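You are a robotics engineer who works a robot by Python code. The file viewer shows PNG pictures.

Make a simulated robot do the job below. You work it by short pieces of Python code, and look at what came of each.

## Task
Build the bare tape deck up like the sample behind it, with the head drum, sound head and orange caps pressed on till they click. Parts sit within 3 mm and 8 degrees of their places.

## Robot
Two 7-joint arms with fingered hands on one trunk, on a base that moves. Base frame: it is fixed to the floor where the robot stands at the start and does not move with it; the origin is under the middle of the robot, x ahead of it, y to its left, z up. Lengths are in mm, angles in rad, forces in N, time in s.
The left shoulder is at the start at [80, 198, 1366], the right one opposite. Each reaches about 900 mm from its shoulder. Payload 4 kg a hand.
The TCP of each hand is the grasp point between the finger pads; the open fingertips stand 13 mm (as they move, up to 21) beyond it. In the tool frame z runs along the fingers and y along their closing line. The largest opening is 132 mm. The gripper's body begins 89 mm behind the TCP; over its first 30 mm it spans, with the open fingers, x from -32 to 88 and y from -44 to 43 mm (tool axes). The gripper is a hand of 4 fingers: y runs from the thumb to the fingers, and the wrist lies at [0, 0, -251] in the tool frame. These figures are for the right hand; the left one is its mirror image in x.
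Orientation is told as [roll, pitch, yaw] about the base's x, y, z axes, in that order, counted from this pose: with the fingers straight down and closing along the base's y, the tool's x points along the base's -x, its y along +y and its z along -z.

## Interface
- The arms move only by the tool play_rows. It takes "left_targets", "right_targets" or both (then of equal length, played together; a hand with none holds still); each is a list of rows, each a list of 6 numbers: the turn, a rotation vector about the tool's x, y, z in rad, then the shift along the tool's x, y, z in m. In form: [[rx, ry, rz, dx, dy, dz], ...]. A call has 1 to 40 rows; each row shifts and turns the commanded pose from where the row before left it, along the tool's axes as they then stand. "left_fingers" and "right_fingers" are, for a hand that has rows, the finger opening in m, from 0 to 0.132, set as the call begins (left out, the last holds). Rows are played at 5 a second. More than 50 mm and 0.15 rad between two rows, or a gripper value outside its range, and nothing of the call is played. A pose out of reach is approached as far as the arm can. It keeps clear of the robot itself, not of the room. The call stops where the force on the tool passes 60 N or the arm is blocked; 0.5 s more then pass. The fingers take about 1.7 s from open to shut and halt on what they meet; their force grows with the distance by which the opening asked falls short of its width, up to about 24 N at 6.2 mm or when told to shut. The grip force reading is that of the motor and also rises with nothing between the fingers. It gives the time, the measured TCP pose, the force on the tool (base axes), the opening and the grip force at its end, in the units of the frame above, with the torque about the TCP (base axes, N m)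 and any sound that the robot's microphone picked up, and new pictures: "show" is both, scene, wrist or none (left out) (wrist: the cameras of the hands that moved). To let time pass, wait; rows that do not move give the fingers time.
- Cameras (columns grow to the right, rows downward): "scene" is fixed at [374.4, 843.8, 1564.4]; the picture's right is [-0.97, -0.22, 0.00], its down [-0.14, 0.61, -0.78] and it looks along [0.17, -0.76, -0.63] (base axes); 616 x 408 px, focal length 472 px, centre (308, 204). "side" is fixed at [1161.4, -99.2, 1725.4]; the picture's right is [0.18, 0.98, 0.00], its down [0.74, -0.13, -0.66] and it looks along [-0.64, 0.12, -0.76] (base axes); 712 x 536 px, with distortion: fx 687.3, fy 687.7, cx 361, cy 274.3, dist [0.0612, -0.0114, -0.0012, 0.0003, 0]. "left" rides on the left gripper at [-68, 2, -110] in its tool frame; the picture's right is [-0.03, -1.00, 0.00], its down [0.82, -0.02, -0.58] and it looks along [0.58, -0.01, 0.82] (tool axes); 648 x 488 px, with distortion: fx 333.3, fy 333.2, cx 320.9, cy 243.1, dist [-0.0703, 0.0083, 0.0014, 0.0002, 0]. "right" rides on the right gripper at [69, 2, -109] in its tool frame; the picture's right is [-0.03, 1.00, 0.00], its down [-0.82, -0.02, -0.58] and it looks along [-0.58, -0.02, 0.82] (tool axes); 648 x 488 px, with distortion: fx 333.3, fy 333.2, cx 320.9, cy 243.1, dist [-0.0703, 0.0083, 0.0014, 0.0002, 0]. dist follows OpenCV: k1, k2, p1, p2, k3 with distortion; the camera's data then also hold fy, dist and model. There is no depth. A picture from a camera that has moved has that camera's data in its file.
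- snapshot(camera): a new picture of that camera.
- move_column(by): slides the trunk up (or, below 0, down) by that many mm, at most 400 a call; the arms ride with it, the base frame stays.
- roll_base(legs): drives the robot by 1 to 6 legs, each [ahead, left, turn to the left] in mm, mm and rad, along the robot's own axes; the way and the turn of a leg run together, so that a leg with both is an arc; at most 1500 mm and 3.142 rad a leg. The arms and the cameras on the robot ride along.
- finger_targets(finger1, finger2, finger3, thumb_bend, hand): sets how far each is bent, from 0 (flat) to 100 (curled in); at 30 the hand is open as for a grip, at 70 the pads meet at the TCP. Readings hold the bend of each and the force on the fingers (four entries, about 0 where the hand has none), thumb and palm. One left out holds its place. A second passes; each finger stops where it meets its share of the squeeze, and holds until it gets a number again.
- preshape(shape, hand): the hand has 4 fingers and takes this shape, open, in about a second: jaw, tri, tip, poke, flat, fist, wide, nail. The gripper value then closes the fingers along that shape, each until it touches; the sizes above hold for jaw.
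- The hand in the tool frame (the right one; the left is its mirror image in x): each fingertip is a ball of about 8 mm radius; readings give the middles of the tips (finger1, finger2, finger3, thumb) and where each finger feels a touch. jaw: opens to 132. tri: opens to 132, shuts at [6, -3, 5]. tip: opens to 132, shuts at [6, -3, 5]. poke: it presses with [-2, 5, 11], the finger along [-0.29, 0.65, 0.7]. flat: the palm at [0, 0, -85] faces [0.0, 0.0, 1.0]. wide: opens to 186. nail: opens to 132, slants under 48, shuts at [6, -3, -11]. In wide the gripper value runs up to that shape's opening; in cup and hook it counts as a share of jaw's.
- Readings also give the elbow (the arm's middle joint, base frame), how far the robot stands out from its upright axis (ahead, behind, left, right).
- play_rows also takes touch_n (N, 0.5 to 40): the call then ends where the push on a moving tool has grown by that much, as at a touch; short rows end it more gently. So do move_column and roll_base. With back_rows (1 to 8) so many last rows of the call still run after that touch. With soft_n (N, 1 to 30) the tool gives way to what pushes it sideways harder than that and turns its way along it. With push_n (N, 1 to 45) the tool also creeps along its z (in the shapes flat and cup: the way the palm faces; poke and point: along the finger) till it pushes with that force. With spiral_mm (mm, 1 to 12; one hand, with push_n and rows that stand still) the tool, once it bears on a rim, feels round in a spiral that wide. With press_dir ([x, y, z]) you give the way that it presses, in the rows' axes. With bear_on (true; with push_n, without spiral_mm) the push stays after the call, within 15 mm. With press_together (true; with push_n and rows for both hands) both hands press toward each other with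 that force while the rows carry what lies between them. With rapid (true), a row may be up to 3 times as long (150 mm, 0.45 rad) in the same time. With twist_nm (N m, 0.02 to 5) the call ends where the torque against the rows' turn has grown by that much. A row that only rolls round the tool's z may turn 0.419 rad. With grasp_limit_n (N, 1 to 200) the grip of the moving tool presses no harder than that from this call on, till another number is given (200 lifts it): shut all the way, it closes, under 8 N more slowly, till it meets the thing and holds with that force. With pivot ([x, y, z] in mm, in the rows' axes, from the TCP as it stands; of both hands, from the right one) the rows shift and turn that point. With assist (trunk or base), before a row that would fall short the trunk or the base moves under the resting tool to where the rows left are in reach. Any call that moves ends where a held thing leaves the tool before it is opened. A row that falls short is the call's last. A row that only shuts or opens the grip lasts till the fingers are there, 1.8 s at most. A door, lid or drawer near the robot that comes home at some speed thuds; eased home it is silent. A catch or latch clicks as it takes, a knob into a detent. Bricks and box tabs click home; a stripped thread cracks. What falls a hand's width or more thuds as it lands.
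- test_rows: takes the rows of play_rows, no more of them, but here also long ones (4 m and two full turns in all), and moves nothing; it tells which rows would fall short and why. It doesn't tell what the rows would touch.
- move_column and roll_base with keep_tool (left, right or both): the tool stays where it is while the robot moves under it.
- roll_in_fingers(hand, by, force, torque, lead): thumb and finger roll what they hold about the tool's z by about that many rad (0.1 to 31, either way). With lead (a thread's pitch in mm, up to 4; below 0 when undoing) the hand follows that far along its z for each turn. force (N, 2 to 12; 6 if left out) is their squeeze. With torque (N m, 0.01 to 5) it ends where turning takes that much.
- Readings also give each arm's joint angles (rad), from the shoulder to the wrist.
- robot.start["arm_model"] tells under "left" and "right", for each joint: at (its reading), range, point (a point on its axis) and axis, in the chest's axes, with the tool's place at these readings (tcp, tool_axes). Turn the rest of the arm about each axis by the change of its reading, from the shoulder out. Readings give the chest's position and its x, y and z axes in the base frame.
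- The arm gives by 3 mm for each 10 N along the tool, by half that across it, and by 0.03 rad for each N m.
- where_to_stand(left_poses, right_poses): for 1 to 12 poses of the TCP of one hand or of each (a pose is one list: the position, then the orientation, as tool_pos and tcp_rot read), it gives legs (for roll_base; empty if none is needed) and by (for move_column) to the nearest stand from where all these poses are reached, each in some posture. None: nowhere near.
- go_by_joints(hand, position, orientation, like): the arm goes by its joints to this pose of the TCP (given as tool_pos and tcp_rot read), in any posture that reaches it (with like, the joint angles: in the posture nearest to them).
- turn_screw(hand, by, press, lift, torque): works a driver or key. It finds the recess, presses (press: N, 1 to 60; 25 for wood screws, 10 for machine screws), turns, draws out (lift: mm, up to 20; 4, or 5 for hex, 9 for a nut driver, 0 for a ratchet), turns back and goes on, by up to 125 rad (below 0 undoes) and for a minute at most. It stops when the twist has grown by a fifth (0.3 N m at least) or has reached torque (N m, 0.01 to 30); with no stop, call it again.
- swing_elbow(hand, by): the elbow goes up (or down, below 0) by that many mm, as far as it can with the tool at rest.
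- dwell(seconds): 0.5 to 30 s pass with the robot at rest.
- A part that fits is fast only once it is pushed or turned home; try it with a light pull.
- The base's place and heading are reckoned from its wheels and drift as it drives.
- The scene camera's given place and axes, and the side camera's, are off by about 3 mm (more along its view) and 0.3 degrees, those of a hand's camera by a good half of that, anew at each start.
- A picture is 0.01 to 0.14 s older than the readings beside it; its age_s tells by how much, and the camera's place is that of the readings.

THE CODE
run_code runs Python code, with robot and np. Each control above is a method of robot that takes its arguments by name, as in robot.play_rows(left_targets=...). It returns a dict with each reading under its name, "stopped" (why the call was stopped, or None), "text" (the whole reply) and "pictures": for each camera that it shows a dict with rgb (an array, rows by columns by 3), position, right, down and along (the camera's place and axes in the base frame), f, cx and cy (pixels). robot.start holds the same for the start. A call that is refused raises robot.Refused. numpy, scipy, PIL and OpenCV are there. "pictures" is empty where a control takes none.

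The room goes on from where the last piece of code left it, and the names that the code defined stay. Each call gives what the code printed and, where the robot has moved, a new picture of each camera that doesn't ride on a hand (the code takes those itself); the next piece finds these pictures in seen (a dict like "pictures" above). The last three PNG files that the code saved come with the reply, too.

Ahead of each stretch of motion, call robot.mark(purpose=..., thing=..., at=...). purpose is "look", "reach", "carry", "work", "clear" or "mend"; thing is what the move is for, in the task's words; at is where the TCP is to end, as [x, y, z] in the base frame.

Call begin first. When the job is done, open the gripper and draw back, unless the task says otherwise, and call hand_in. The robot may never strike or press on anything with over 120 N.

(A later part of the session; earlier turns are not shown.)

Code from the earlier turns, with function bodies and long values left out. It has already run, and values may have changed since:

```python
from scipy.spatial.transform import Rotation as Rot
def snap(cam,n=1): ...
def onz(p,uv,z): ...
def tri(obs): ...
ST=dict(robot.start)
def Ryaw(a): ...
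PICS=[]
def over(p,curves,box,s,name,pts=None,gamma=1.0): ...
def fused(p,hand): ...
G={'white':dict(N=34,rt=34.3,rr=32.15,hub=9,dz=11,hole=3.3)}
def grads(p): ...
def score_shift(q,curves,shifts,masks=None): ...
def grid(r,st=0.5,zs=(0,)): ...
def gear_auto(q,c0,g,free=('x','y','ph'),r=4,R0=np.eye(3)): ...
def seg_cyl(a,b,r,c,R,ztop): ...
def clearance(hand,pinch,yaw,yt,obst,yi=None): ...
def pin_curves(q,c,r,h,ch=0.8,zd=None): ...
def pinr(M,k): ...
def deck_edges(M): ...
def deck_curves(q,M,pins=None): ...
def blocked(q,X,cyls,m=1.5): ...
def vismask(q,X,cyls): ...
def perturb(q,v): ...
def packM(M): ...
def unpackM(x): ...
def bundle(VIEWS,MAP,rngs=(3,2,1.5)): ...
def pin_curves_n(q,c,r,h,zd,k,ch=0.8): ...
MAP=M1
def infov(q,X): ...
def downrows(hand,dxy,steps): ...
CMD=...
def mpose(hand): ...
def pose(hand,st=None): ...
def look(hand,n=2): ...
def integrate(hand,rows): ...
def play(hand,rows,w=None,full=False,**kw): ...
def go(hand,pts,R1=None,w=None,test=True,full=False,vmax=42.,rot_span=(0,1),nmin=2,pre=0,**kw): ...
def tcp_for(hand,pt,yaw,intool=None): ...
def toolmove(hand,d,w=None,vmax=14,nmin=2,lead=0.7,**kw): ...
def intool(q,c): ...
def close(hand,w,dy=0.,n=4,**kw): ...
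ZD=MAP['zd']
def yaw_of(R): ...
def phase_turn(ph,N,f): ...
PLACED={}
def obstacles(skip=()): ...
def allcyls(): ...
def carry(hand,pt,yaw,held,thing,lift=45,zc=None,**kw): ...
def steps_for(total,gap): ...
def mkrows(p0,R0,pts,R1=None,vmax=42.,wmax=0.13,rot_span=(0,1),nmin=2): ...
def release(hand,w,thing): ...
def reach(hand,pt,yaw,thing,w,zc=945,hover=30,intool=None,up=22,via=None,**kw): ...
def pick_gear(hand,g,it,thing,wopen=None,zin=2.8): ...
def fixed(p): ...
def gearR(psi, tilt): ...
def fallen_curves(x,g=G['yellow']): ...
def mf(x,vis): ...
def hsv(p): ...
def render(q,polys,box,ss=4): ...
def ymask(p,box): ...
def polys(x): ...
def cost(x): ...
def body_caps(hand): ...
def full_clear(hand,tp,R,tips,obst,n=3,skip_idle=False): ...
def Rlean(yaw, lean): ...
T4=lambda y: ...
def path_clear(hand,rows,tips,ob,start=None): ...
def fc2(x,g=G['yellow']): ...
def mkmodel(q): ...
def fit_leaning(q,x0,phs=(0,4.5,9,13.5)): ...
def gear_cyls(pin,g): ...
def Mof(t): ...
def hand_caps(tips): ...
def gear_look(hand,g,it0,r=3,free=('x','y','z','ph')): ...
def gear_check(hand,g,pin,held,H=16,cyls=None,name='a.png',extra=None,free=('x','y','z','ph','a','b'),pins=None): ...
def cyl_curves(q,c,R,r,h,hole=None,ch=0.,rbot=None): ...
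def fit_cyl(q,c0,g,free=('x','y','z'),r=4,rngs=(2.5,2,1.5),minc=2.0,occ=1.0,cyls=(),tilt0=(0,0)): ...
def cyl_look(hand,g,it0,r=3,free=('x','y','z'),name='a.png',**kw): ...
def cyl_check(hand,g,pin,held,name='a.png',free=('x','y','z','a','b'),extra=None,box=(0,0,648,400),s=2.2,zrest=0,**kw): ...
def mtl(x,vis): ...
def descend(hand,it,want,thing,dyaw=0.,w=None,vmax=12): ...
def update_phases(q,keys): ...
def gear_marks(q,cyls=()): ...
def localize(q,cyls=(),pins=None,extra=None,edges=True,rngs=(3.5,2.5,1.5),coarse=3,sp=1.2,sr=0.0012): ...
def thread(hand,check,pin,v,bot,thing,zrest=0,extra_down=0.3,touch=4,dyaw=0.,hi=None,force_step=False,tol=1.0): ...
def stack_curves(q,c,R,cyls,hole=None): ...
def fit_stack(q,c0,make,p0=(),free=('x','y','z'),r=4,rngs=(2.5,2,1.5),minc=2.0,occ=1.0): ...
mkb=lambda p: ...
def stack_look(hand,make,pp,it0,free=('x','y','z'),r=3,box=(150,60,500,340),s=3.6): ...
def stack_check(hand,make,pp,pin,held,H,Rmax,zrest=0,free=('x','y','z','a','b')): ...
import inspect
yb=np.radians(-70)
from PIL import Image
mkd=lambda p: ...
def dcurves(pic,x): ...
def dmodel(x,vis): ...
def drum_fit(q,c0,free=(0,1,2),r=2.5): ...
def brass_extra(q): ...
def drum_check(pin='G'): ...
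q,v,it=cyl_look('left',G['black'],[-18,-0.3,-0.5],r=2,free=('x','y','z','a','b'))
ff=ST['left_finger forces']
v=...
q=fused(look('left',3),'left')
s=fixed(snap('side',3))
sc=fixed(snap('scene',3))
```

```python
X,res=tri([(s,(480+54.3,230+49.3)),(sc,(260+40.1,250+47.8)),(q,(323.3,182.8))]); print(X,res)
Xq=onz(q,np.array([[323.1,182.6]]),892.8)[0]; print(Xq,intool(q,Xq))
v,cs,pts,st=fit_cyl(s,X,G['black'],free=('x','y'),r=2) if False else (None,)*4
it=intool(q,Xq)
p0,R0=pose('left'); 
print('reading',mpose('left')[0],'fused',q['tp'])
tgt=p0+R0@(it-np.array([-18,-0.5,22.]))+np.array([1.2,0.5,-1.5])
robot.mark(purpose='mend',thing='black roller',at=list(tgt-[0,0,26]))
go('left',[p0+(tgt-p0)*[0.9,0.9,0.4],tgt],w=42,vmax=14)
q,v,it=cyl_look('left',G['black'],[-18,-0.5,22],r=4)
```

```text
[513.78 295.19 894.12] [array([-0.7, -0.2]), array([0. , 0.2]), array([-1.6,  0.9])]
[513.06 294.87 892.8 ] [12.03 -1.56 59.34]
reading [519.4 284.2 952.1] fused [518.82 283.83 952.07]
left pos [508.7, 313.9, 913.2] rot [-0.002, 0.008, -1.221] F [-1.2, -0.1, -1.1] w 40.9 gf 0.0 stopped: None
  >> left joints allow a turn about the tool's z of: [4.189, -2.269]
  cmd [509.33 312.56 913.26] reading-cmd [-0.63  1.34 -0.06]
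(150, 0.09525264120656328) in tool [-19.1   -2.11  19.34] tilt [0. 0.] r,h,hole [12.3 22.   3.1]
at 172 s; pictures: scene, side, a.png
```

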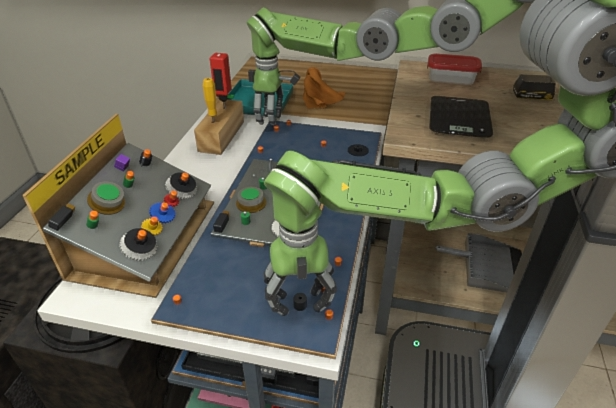

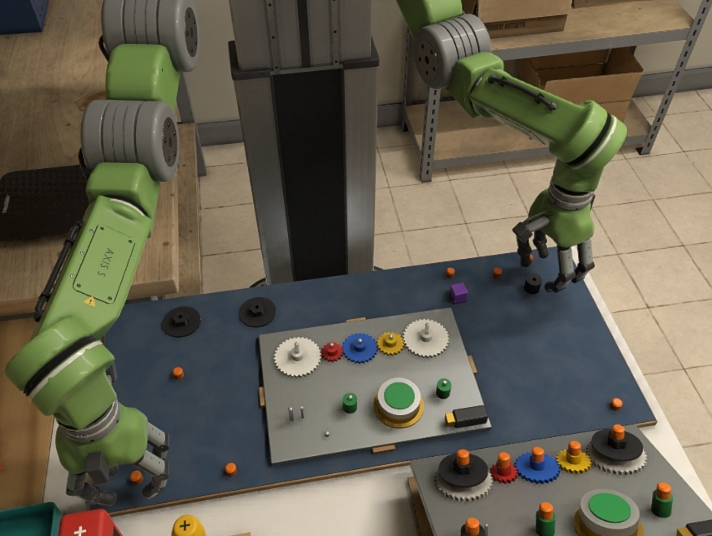

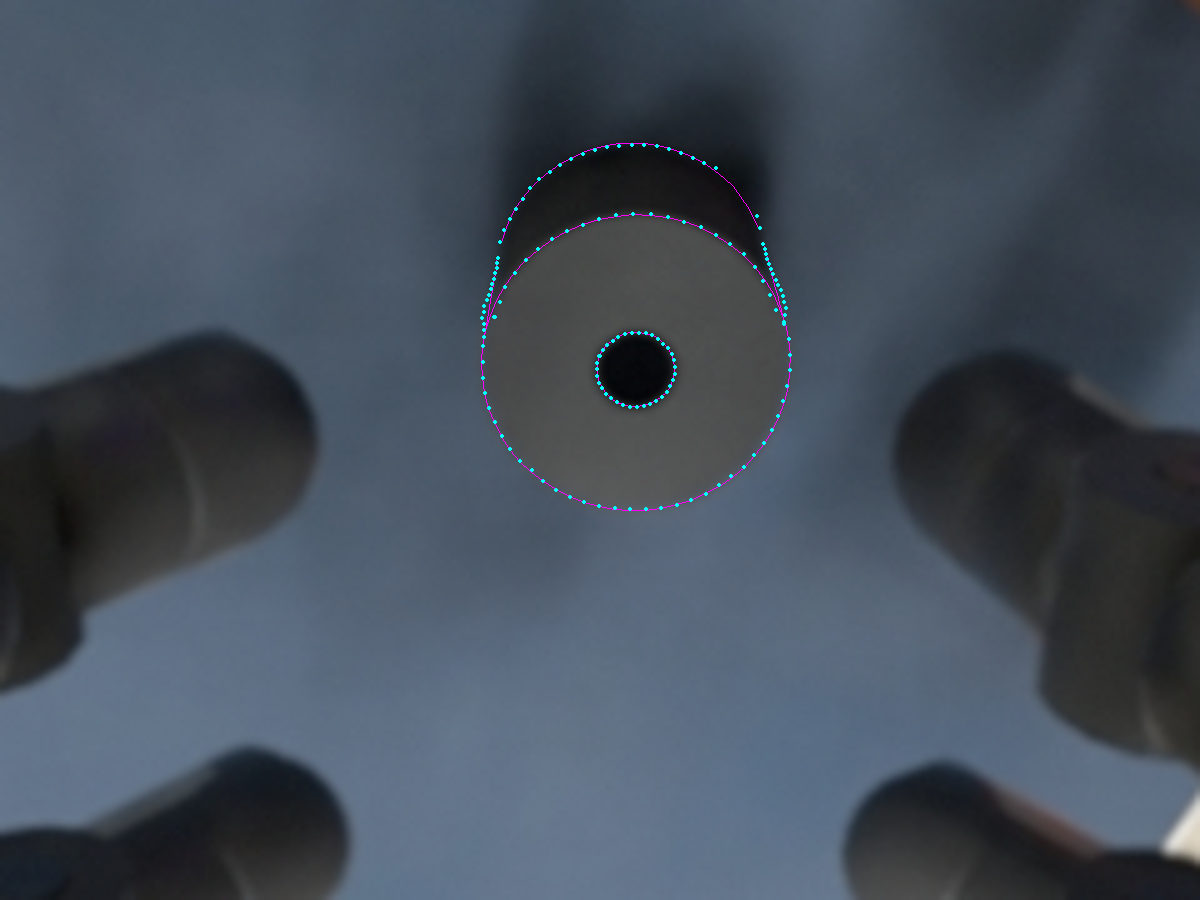

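```python
CMD['left'][1]=Rot.from_euler('xyz',[0.0,0.006,-1.221]).as_matrix()@np.diag([-1.,1,-1])
def descend(hand,it,want,thing,dyaw=0.,w=None,vmax=12,R1=None,purpose='reach'):
    p0,R0=pose(hand); R1=Rot.from_rotvec([0,0,dyaw]).as_matrix()@R0 if R1 is None else R1
    tgt=p0+R0@np.array(it)-R1@np.array(want,float); d=tgt-p0
    robot.mark(purpose=purpose,thing=thing,at=list(tgt))
    return go(hand,[p0+d*[0.9,0.9,0.5],tgt],R1,w=w,vmax=vmax,rot_span=(0,0.6))
descend('left',it,[-18,-0.6,-4.6],'black roller',R1=Ryaw(yb),purpose='mend')
q,v,it=cyl_look('left',G['black'],[-18,-0.5,-4],r=3)
print(ST['left_fingertips'])
```

```text
left pos [508.7, 311.9, 889.2] rot [-0.003, -0.001, -1.223] F [0.0, 0.7, -0.5] w 40.9 gf 0.1 stopped: None
  >> left joints allow a turn about the tool's z of: [4.189, -2.269]
  cmd [508.27 311.13 889.21] reading-cmd [ 0.43  0.77 -0.01]
(151, 0.1542647393989799) in tool [-17.25  -1.03  -3.86] tilt [0. 0.] r,h,hole [12.3 22.   3.1]
[[-17.8, 28.5, 4.9], [17.7, 28.7, 5.5], [17.8, -28.1, 4.8], [-17.5, -29.2, 6.3]]
at 173 s; pictures: scene, side, a.png
```

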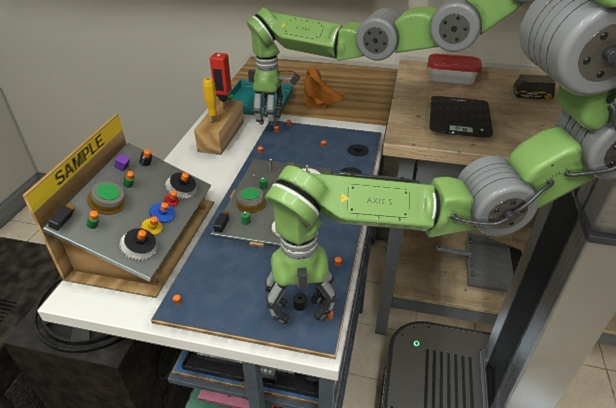

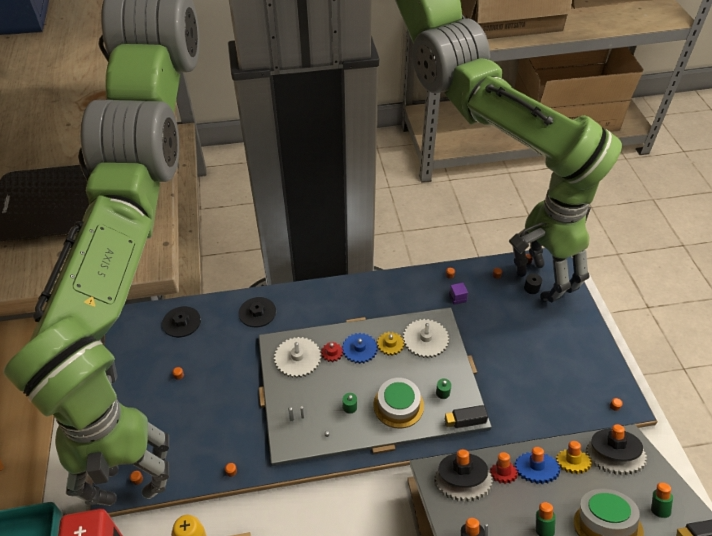

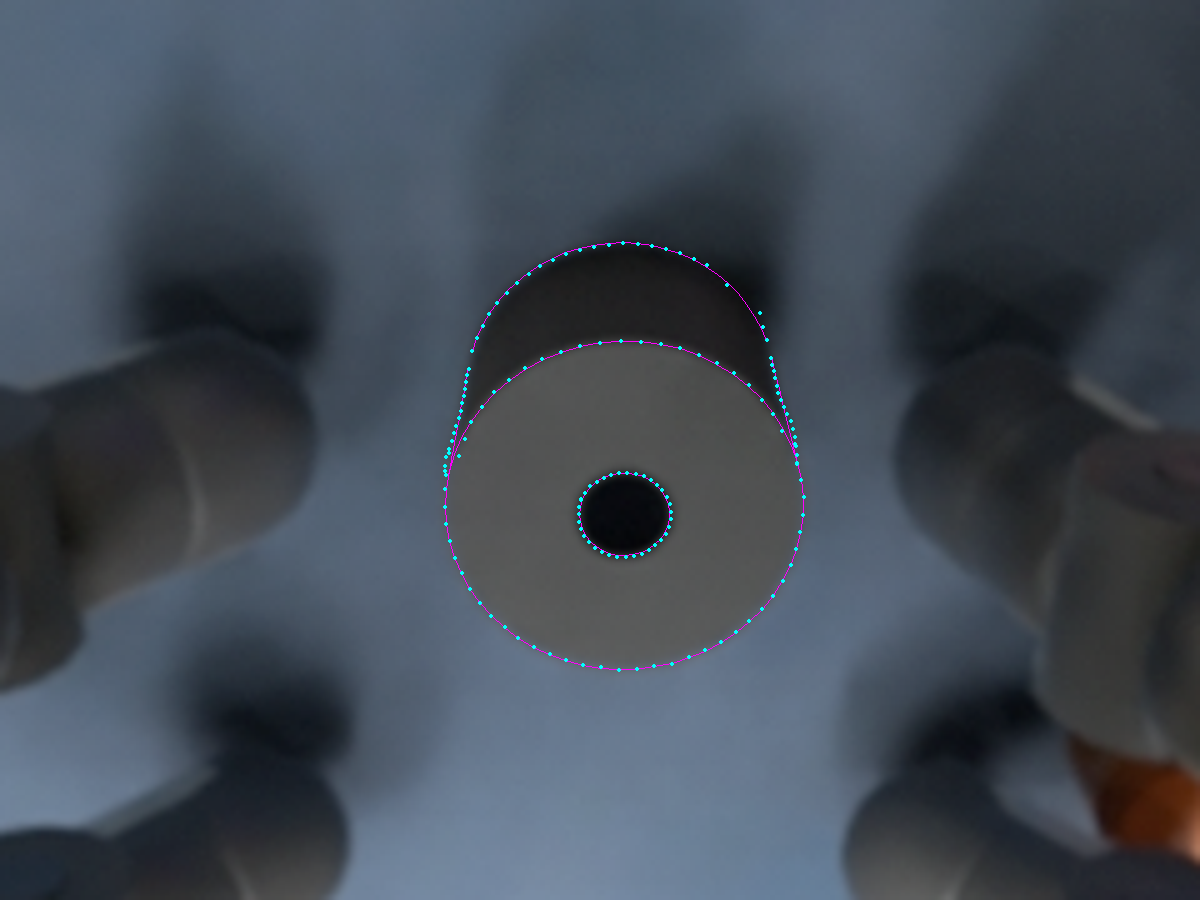

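```python
close('left',0,dy=-0.5,n=5,grasp_limit_n=20)
q,v,it=cyl_look('left',G['black'],[-17.3,-0.6,-4.5],r=2,free=('x','y','z','a','b'))
robot.mark(purpose='carry',thing='black roller',at=list(tcp_for('left',np.r_[MAP['xy']['I'],ZD+54],yb,it)))
r=play('left',[[0,0,0,0,0,-0.004],[0,0,0,0,0,-0.008]])
print(ST['left_fingertips'],ST['left_finger forces'],r.get('left_touch'))
q,v,it=cyl_look('left',G['black'],it,r=2,free=('x','y','z','a','b'))
```

```text
left pos [508.4, 311.7, 889.1] rot [-0.003, -0.001, -1.223] F [0.3, 0.3, -0.2] w 11.2 gf 20.2 stopped: None
  >> left joints allow a turn about the tool's z of: [4.189, -2.269]
  cmd [507.8  310.95 889.21] reading-cmd [ 0.6   0.75 -0.11]
  tips [[-18.2, 19.7, 5.1], [17.4, 3.9, 4.9], [17.6, -5.4, 3.6], [-17.9, -14.7, 4.8]] forces [13.5, 0.0, 0.0, 0.0, 13.5, 0.0] touch [[-18.2, 14.0, 5.1], None, None, [-18.5, -9.6, 5.2]]
(130, 0.09656926679190272) in tool [-17.38   1.9   -5.19] tilt [-0.06  0.48] r,h,hole [12.3 22.   3.1]
left pos [507.8, 312.6, 900.6] rot [-0.003, -0.001, -1.223] F [0.7, 0.4, 0.1] w 11.5 gf 20.4 stopped: None
  >> left joints allow a turn about the tool's z of: [4.189, -2.269]
  cmd [507.8  310.95 901.21] reading-cmd [ 0.    1.65 -0.61]
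[[-18.2, 19.7, 5.1], [17.4, 3.9, 4.9], [17.6, -5.4, 3.6], [-17.9, -14.7, 4.8]] [18.4, 0.1, 0.0, 0.0, 18.4, 0.0] [[-18.5, 13.9, 5.4], None, None, [-17.8, -9.8, 5.4]]
(130, 0.11546887569932748) in tool [-17.29   2.28  -5.51] tilt [-0.27  1.08] r,h,hole [12.3 22.   3.1]
at 176 s; pictures: scene, side, a.png
```

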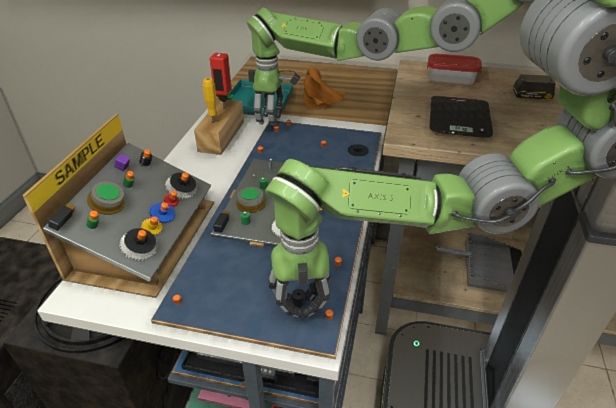

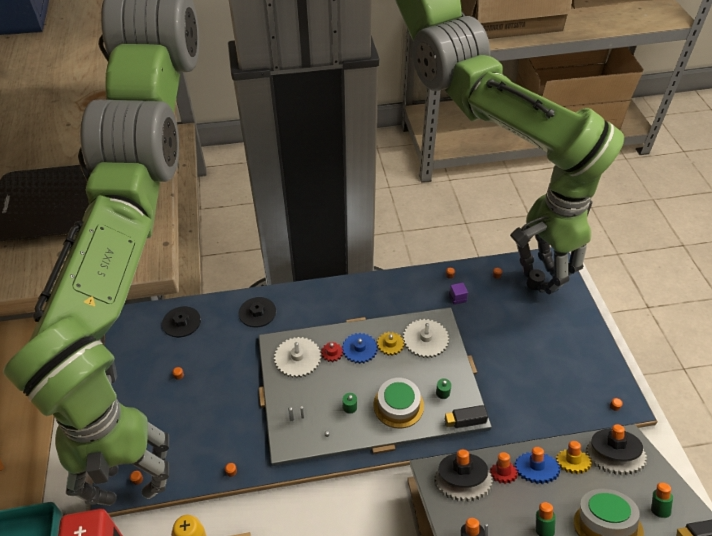

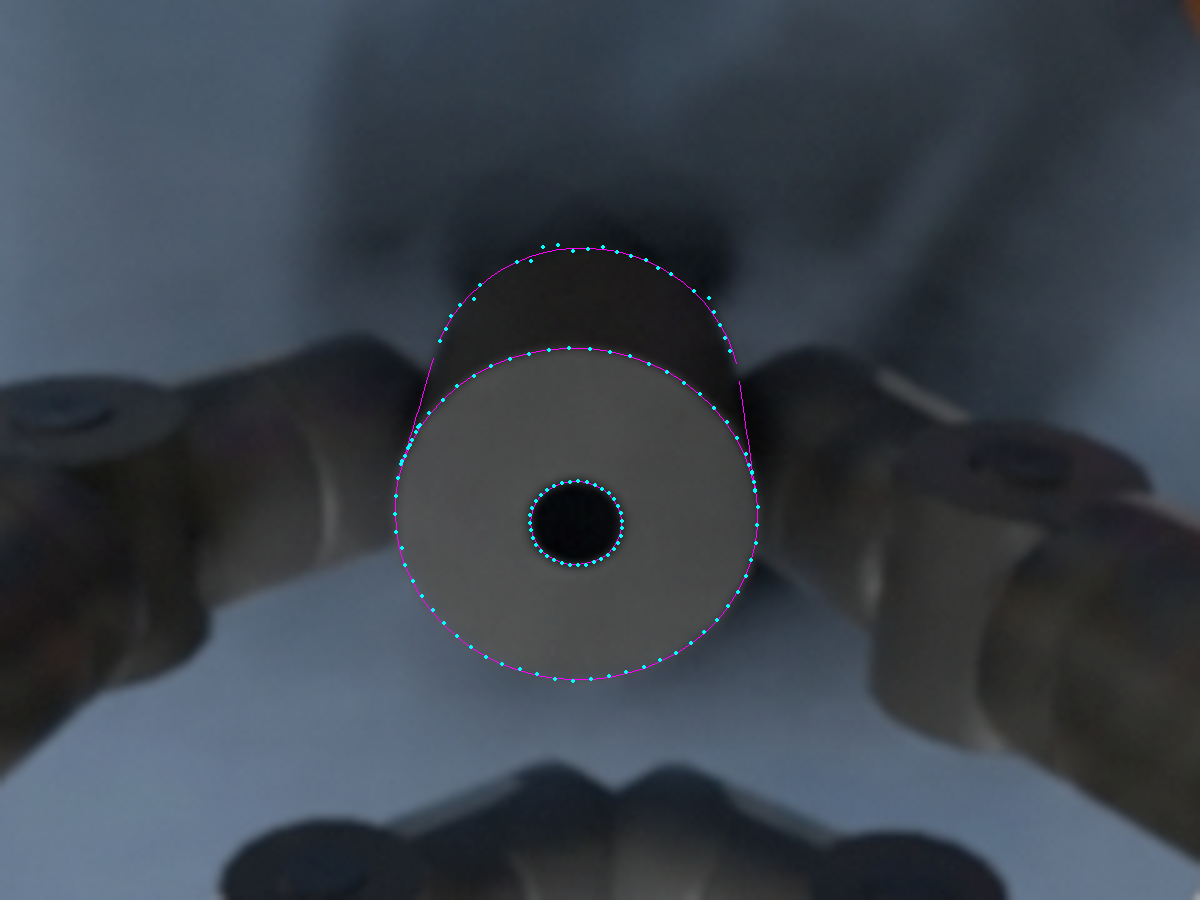

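```python
held=it.copy()
tgt=tcp_for('left',np.r_[MAP['xy']['I'],ZD+29+3.2+22]-np.array([0.6,0.3,0.8]),yb,held)
p0=pose('left')[0]; d=tgt-p0; d[2]=0; u=d/np.linalg.norm(d)
a=p0+u*30; a[2]=928; a2=p0+u*100; a2[2]=945; b=tgt-u*30; b[2]=945
robot.mark(purpose='carry',thing='black roller',at=list(tgt))
r=go('left',[a,a2,b,tgt+[0,0,3]-u*3,tgt],Ryaw(yb),vmax=32)
chk=lambda:cyl_check('left',G['black'],'I',held)
if not r['stopped']: ql,v,bot=chk()
```

```text
left pos [676.0, -94.4, 927.4] rot [-0.003, 0.001, -1.223] F [-0.6, -0.2, -0.1] w 11.2 gf 19.3 stopped: None
  >> left joints allow a turn about the tool's z of: [4.538, -1.571]
  cmd [677.74 -96.13 928.43] reading-cmd [-1.74  1.73 -1.03]
loc [1.65 0.88 1.46] [ 1.   -1.31  2.64] (434, 0.2710625813227064) {'A': [-0.12, 0.14, -0.19], 'C': [0.17, 0.09, 0.26], 'D': [0.21, 0.07, 0.68], 'E': [-0.04, 0.04, 0.43]}
part [ 685.03 -108.89  933.19] tilt deg [0.11 0.41] (127, 0.18341507501913204) in tool [-16.89   1.94  -4.59] tool-cmd [-0.36  2.43  0.2 ]
pin - bore(bottom) [ 1.53 -2.45] (top) [ 1.37 -2.4 ] gap to pin top 1.4610329156809492 to rest 30.66103291568095
at 181 s; pictures: scene, side, a.png
```

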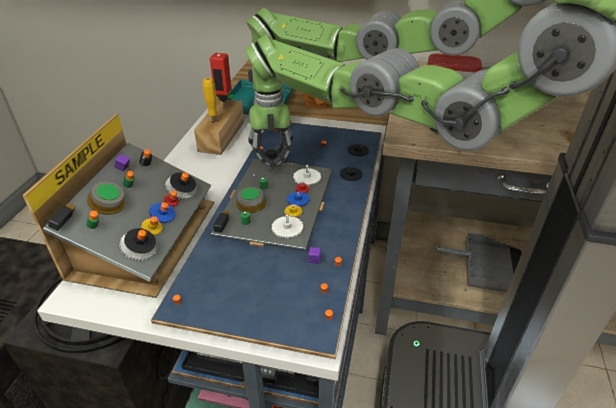

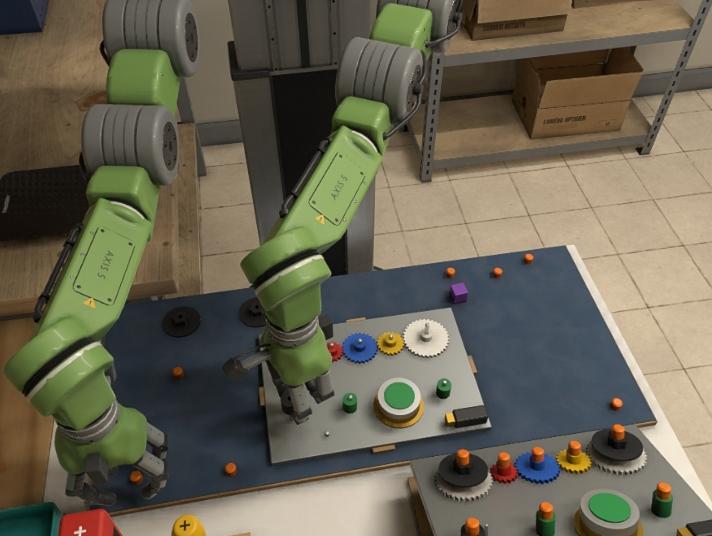

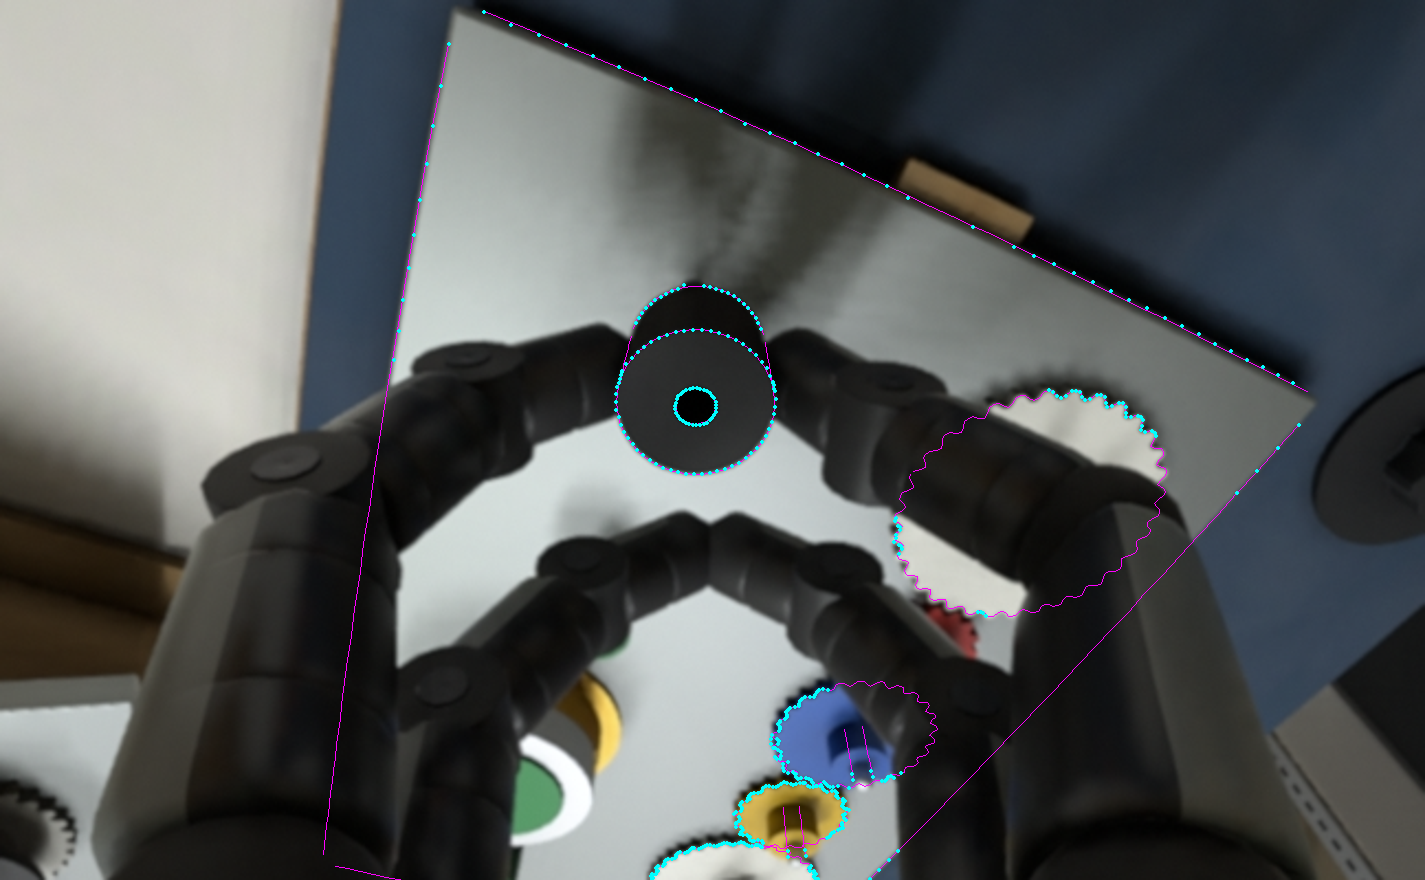

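```python
G['black']=dict(r=12.5,h=22.3,hole=3.15); held=np.array([-16.1,1.95,-2.9])
ql,v,bot=chk()
e=MAP['xy']['I']-bot[:2]
go('left',[pose('left')[0]+[e[0]*0.65,e[1]*0.65,1.0]],nmin=2,test=False)
ql,v,bot=chk()
```

```text
loc [1.65 0.88 1.47] [ 0.96 -1.32  2.74] (433, 0.2869121116264047) {'A': [-0.11, 0.13, -0.01], 'C': [0.17, 0.08, 0.01], 'D': [0.21, 0.06, -0.02], 'E': [-0.05, 0.05, 0.0]}
part [ 684.74 -108.12  931.48] tilt deg [0.06 0.35] (122, 0.17999916562017176) in tool [-16.07   1.93  -2.87] tool-cmd [-0.35  2.43  0.21]
pin - bore(bottom) [ 1.79 -3.2 ] (top) [ 1.65 -3.17] gap to pin top -0.5554117322647691 to rest 28.64458826773523
left pos [679.0, -97.3, 929.9] rot [-0.001, 0.001, -1.223] F [0.0, 0.0, 0.4] w 11.2 gf 20.0 stopped: None
  >> left joints allow a turn about the tool's z of: [4.538, -1.571]
  cmd [678.9  -98.21 929.43] reading-cmd [0.1  0.91 0.47]
loc [1.26 0.97 0.12] [ 0.2  -1.29  3.39] (426, 0.2818144412304866) {'A': [-0.1, 0.17, 0.07], 'C': [0.16, 0.08, 0.0], 'D': [0.21, 0.06, -0.15], 'E': [-0.07, 0.07, 0.02]}
part [ 686.52 -110.44  932.15] tilt deg [0.06 0.33] (124, 0.16572026556086156) in tool [-16.05   1.94  -2.84] tool-cmd [ 0.26  2.17 -0.1 ]
pin - bore(bottom) [ 0.01 -0.88] (top) [-0.12 -0.86] gap to pin top 0.11949005625381304 to rest 29.319490056253812
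at 182 s; pictures: scene, side, a.png
```

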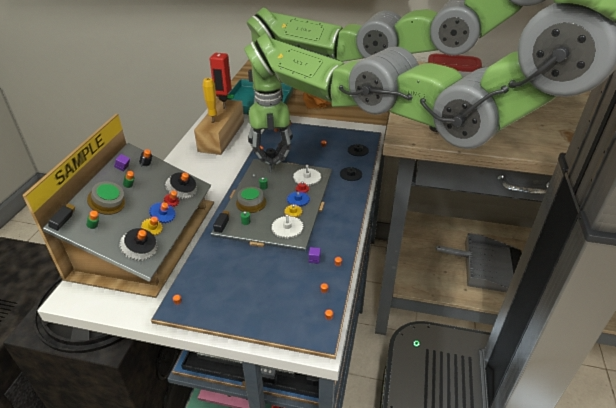

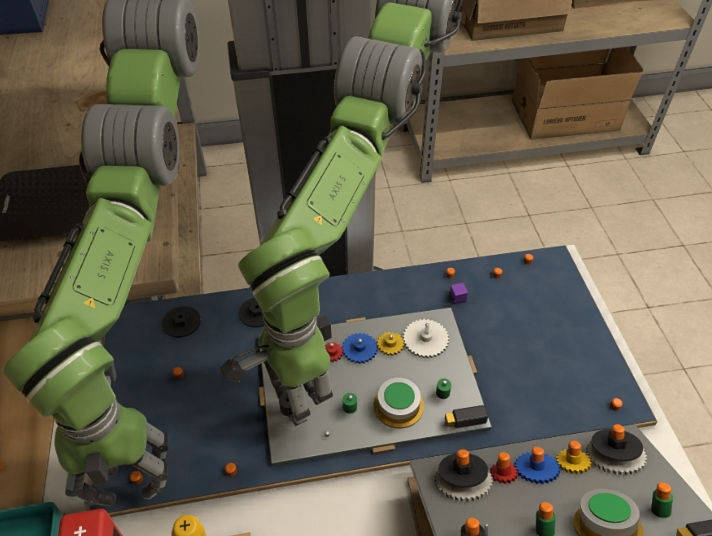

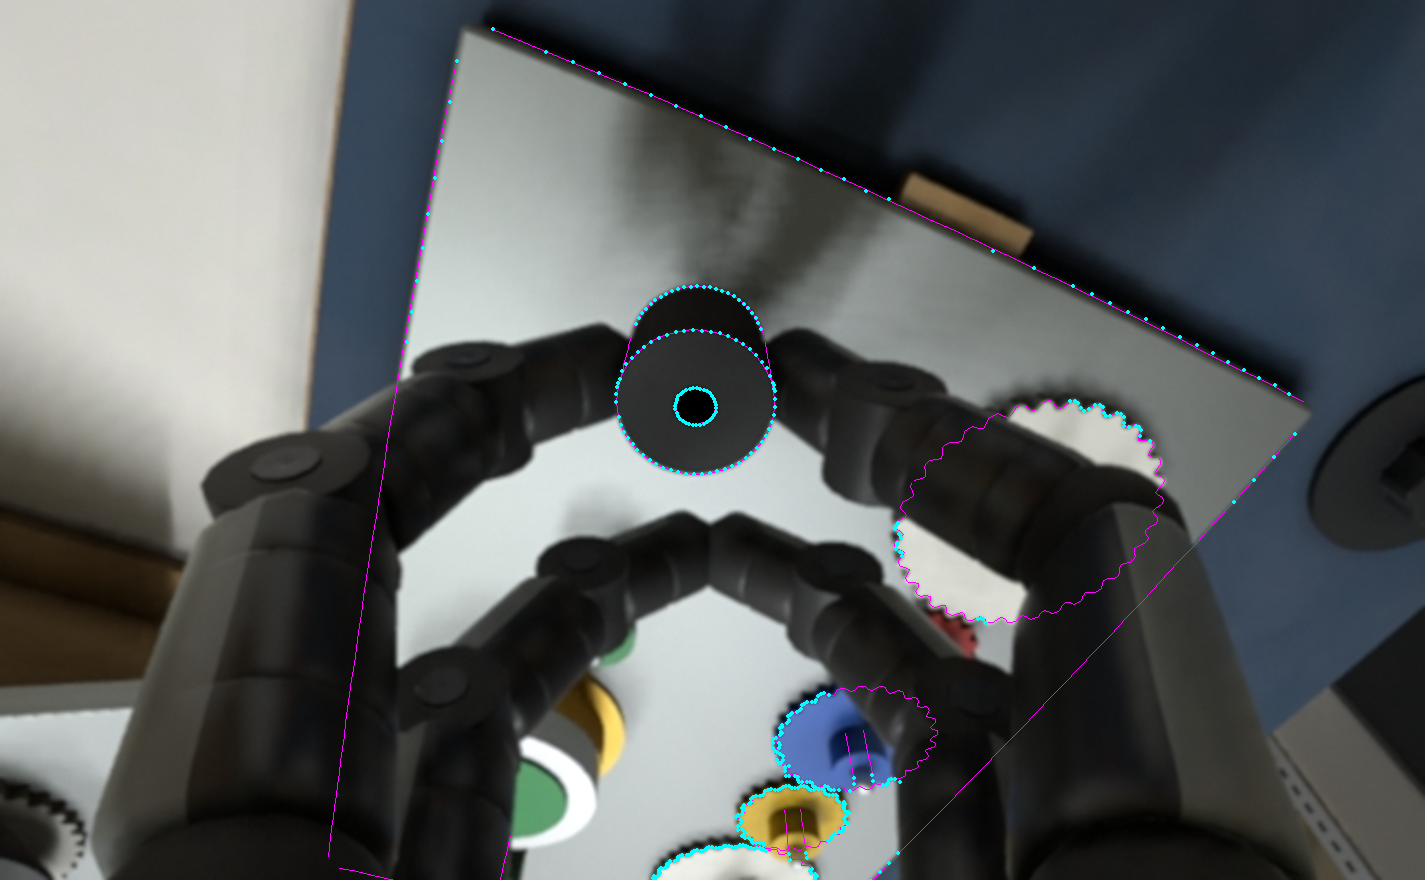

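```python
ql,v,bot=thread('left',chk,'I',v,bot,'black roller',extra_down=1.0)
```

```text
left pos [679.1, -94.8, 905.0] rot [-0.002, 0.003, -1.221] F [-0.7, 3.8, -0.3] w 11.2 gf 20.3 stopped: stopped in row 9 (left hand): the force on the tool changed by as much as was asked; the commanded pose now lies on the row's line, as far along as the tool got
  >> left joints allow a turn about the tool's z of: [4.538, -1.571] | stopped in row 9 (left hand): the force on the tool changed by as much as was asked; the commanded pose now lies on the row's line, as far along as the tool got
  (commanded place reset to the reading)
  cmd [679.1 -94.8 905. ] reading-cmd [0. 0. 0.]
[21.1, 0.0, 0.0, 0.1, 19.7, 0.1]
loc [ 0.67 -0.19  0.29] [-0.58 -1.19  3.21] (274, 0.2505066354986014) {'C': [0.11, 0.12, 0.22], 'D': [0.15, 0.09, 0.12], 'E': [0.03, -0.0, -0.19]}
part [ 686.34 -109.94  908.47] tilt deg [ 0.49 -0.16] (106, 0.16696345307903665) in tool [-15.76   1.8   -3.19] tool-cmd [ 0.08 -0.98  0.32]
pin - bore(bottom) [-0.01 -1.55] (top) [ 0.06 -1.36] gap to pin top -23.561700605973623 to rest 5.638299394026376
at 184 s; pictures: scene, side, a.png
```

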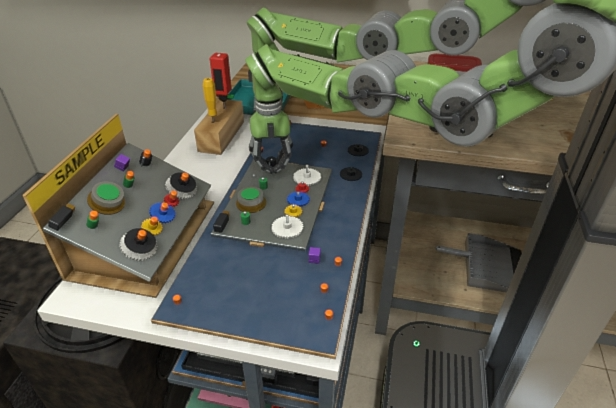

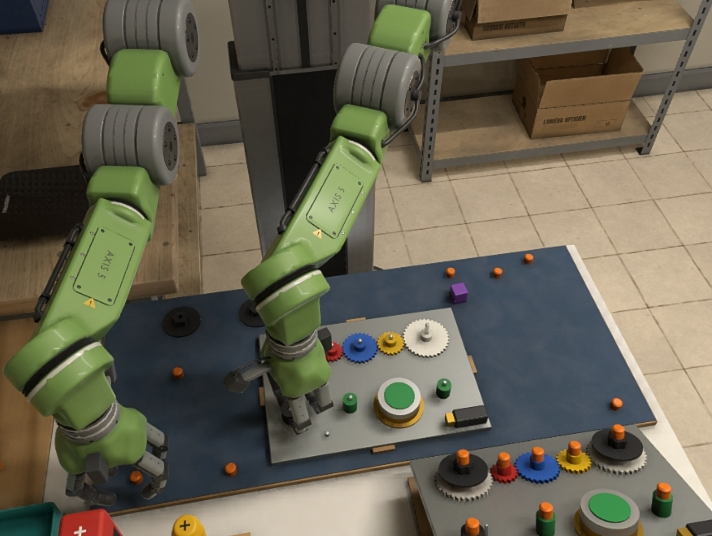

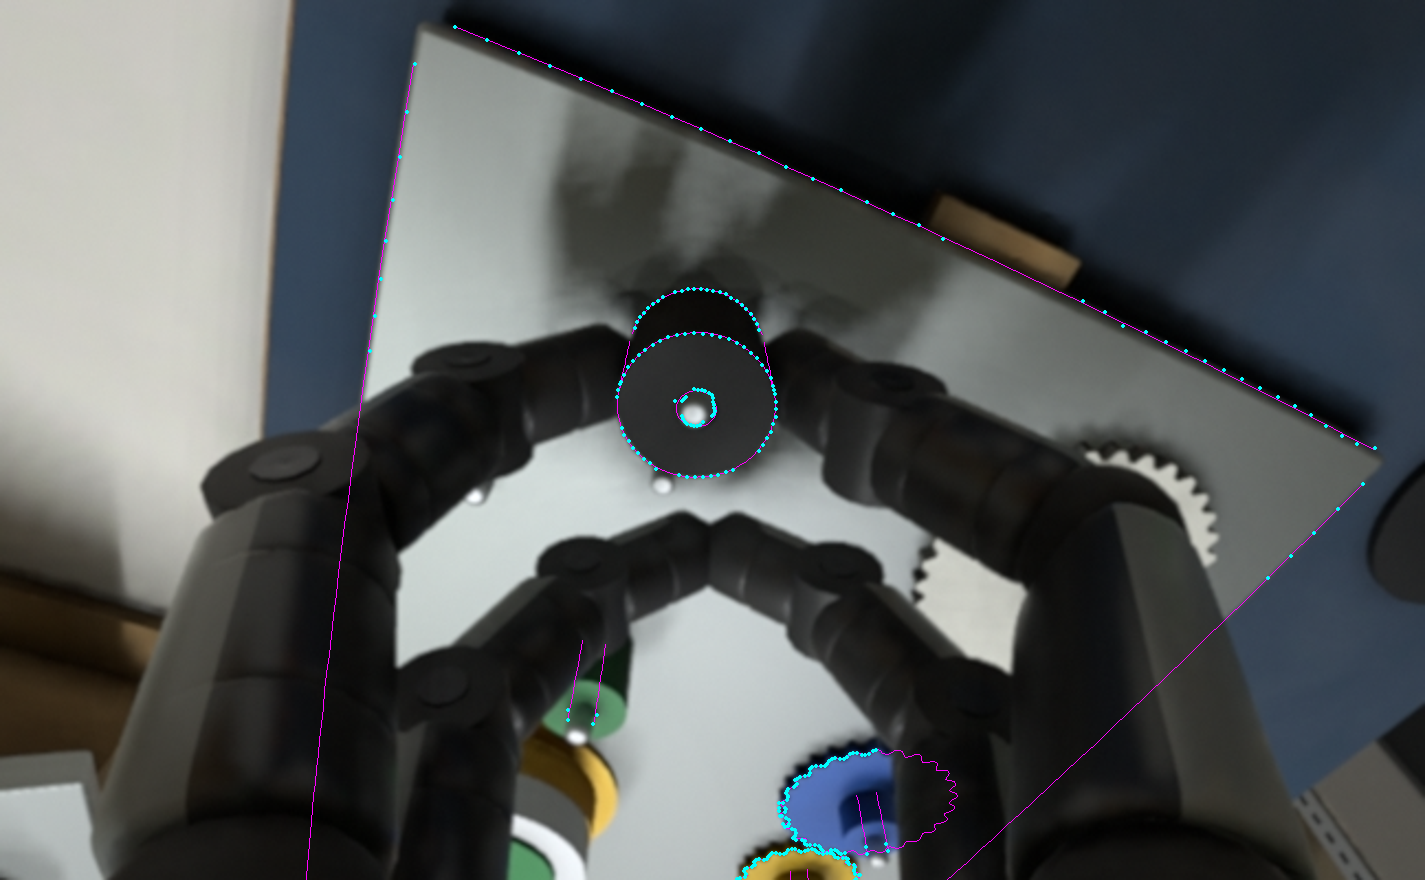

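```python
CMD['left'][0]=np.array([678.9,-98.83,904.8])
r=play('left',downrows('left',[-0.2,1.6],[1.0,2,1.6,1.2]),touch_n=6)
ql,v,bot=chk()
```

```text
left pos [679.5, -95.1, 899.1] rot [-0.004, 0.001, -1.222] F [0.2, -0.3, -0.1] w 11.2 gf 19.9 stopped: None
  >> left joints allow a turn about the tool's z of: [4.538, -1.571]
  cmd [678.7  -97.23 899.  ] reading-cmd [0.8  2.13 0.1 ]
loc [ 1.16 -1.8   1.77] [ 0.56  0.02 -0.73] (259, 0.23294219168408656) {'A': [-0.11, -0.06, 0.05], 'C': [0.0, -0.08, -0.71], 'D': [0.1, 0.02, -0.69], 'E': [0.01, 0.0, 0.02]}
part [ 686.59 -111.91  904.66] tilt deg [ 0.68 -0.06] (116, 0.13189487597909869) in tool [-16.4    1.66  -3.67] tool-cmd [0.72 0.16 2.01]
pin - bore(bottom) [-0.22  0.35] (top) [-0.2   0.61] gap to pin top -27.372827504652673 to rest 1.8271724953473267
at 185 s; pictures: scene, side, a.png
```

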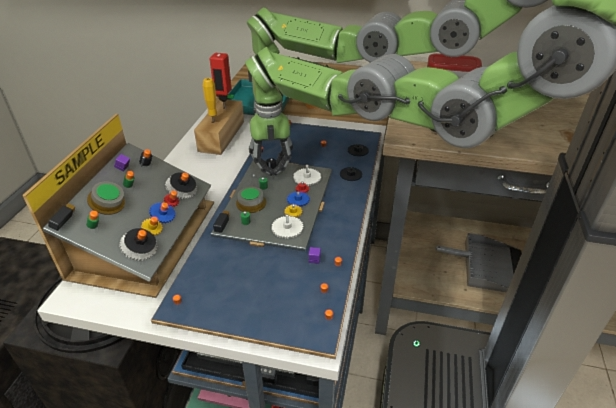

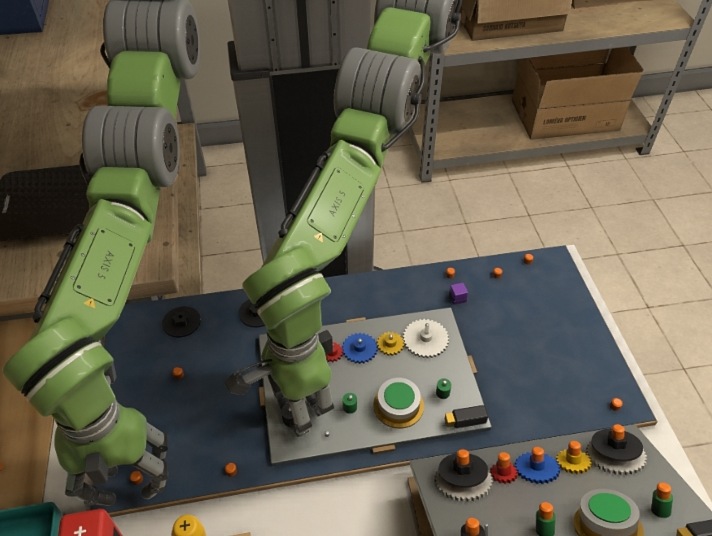

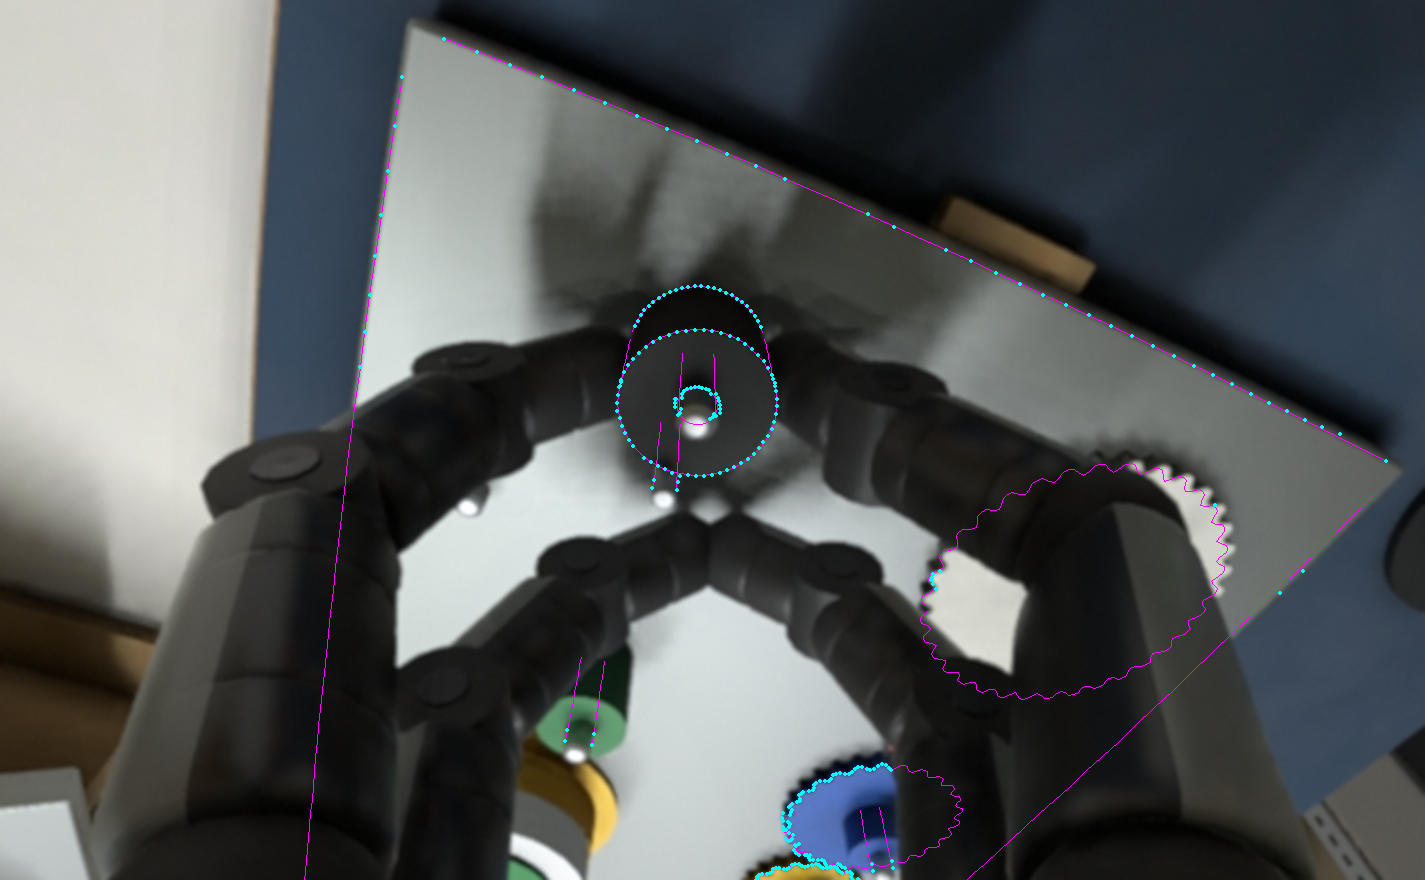

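```python
PLACED['rI']=[(MAP['xy']['I'],12.5,ZD,ZD+22.3)]
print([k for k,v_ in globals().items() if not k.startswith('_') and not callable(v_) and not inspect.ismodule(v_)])
s=fixed(snap('side',6)); sc=fixed(snap('scene',6))
over(sc,[],(100,140,170,190),16,'a.png',gamma=0.7)
over(sc,[],(295,238,350,275),20,'b.png',gamma=0.7)
over(s,[],(435,262,485,310),20,'c.png',gamma=0.7)
print(len(PICS))
```

```text
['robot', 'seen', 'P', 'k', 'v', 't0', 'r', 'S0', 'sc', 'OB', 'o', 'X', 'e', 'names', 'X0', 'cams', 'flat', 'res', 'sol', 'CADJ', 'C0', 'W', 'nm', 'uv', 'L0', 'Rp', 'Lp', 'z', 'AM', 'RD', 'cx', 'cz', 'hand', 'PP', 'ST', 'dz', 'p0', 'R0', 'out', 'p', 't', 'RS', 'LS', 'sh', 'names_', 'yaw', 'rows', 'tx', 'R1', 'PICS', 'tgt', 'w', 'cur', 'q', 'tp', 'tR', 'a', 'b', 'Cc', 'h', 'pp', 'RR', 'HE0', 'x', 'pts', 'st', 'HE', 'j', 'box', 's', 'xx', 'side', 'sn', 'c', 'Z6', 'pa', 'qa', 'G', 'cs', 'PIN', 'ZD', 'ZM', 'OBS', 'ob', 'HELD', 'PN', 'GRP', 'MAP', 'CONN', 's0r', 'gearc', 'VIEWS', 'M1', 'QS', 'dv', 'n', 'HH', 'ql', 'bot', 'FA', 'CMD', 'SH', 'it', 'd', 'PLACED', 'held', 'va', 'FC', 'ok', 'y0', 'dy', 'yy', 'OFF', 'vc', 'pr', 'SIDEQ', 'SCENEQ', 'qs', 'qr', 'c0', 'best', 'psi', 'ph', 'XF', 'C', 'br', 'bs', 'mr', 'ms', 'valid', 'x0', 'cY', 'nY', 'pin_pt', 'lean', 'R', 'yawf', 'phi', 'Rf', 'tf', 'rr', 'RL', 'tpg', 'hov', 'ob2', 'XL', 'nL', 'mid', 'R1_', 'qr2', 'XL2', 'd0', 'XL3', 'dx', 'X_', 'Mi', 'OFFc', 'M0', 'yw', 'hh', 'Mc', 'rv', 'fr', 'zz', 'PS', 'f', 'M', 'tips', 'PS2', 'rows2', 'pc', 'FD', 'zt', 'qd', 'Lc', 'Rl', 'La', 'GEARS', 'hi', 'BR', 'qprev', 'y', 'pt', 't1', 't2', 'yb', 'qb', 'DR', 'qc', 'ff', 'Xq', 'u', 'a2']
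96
at 185 s; pictures: a.png, b.png, c.png
```

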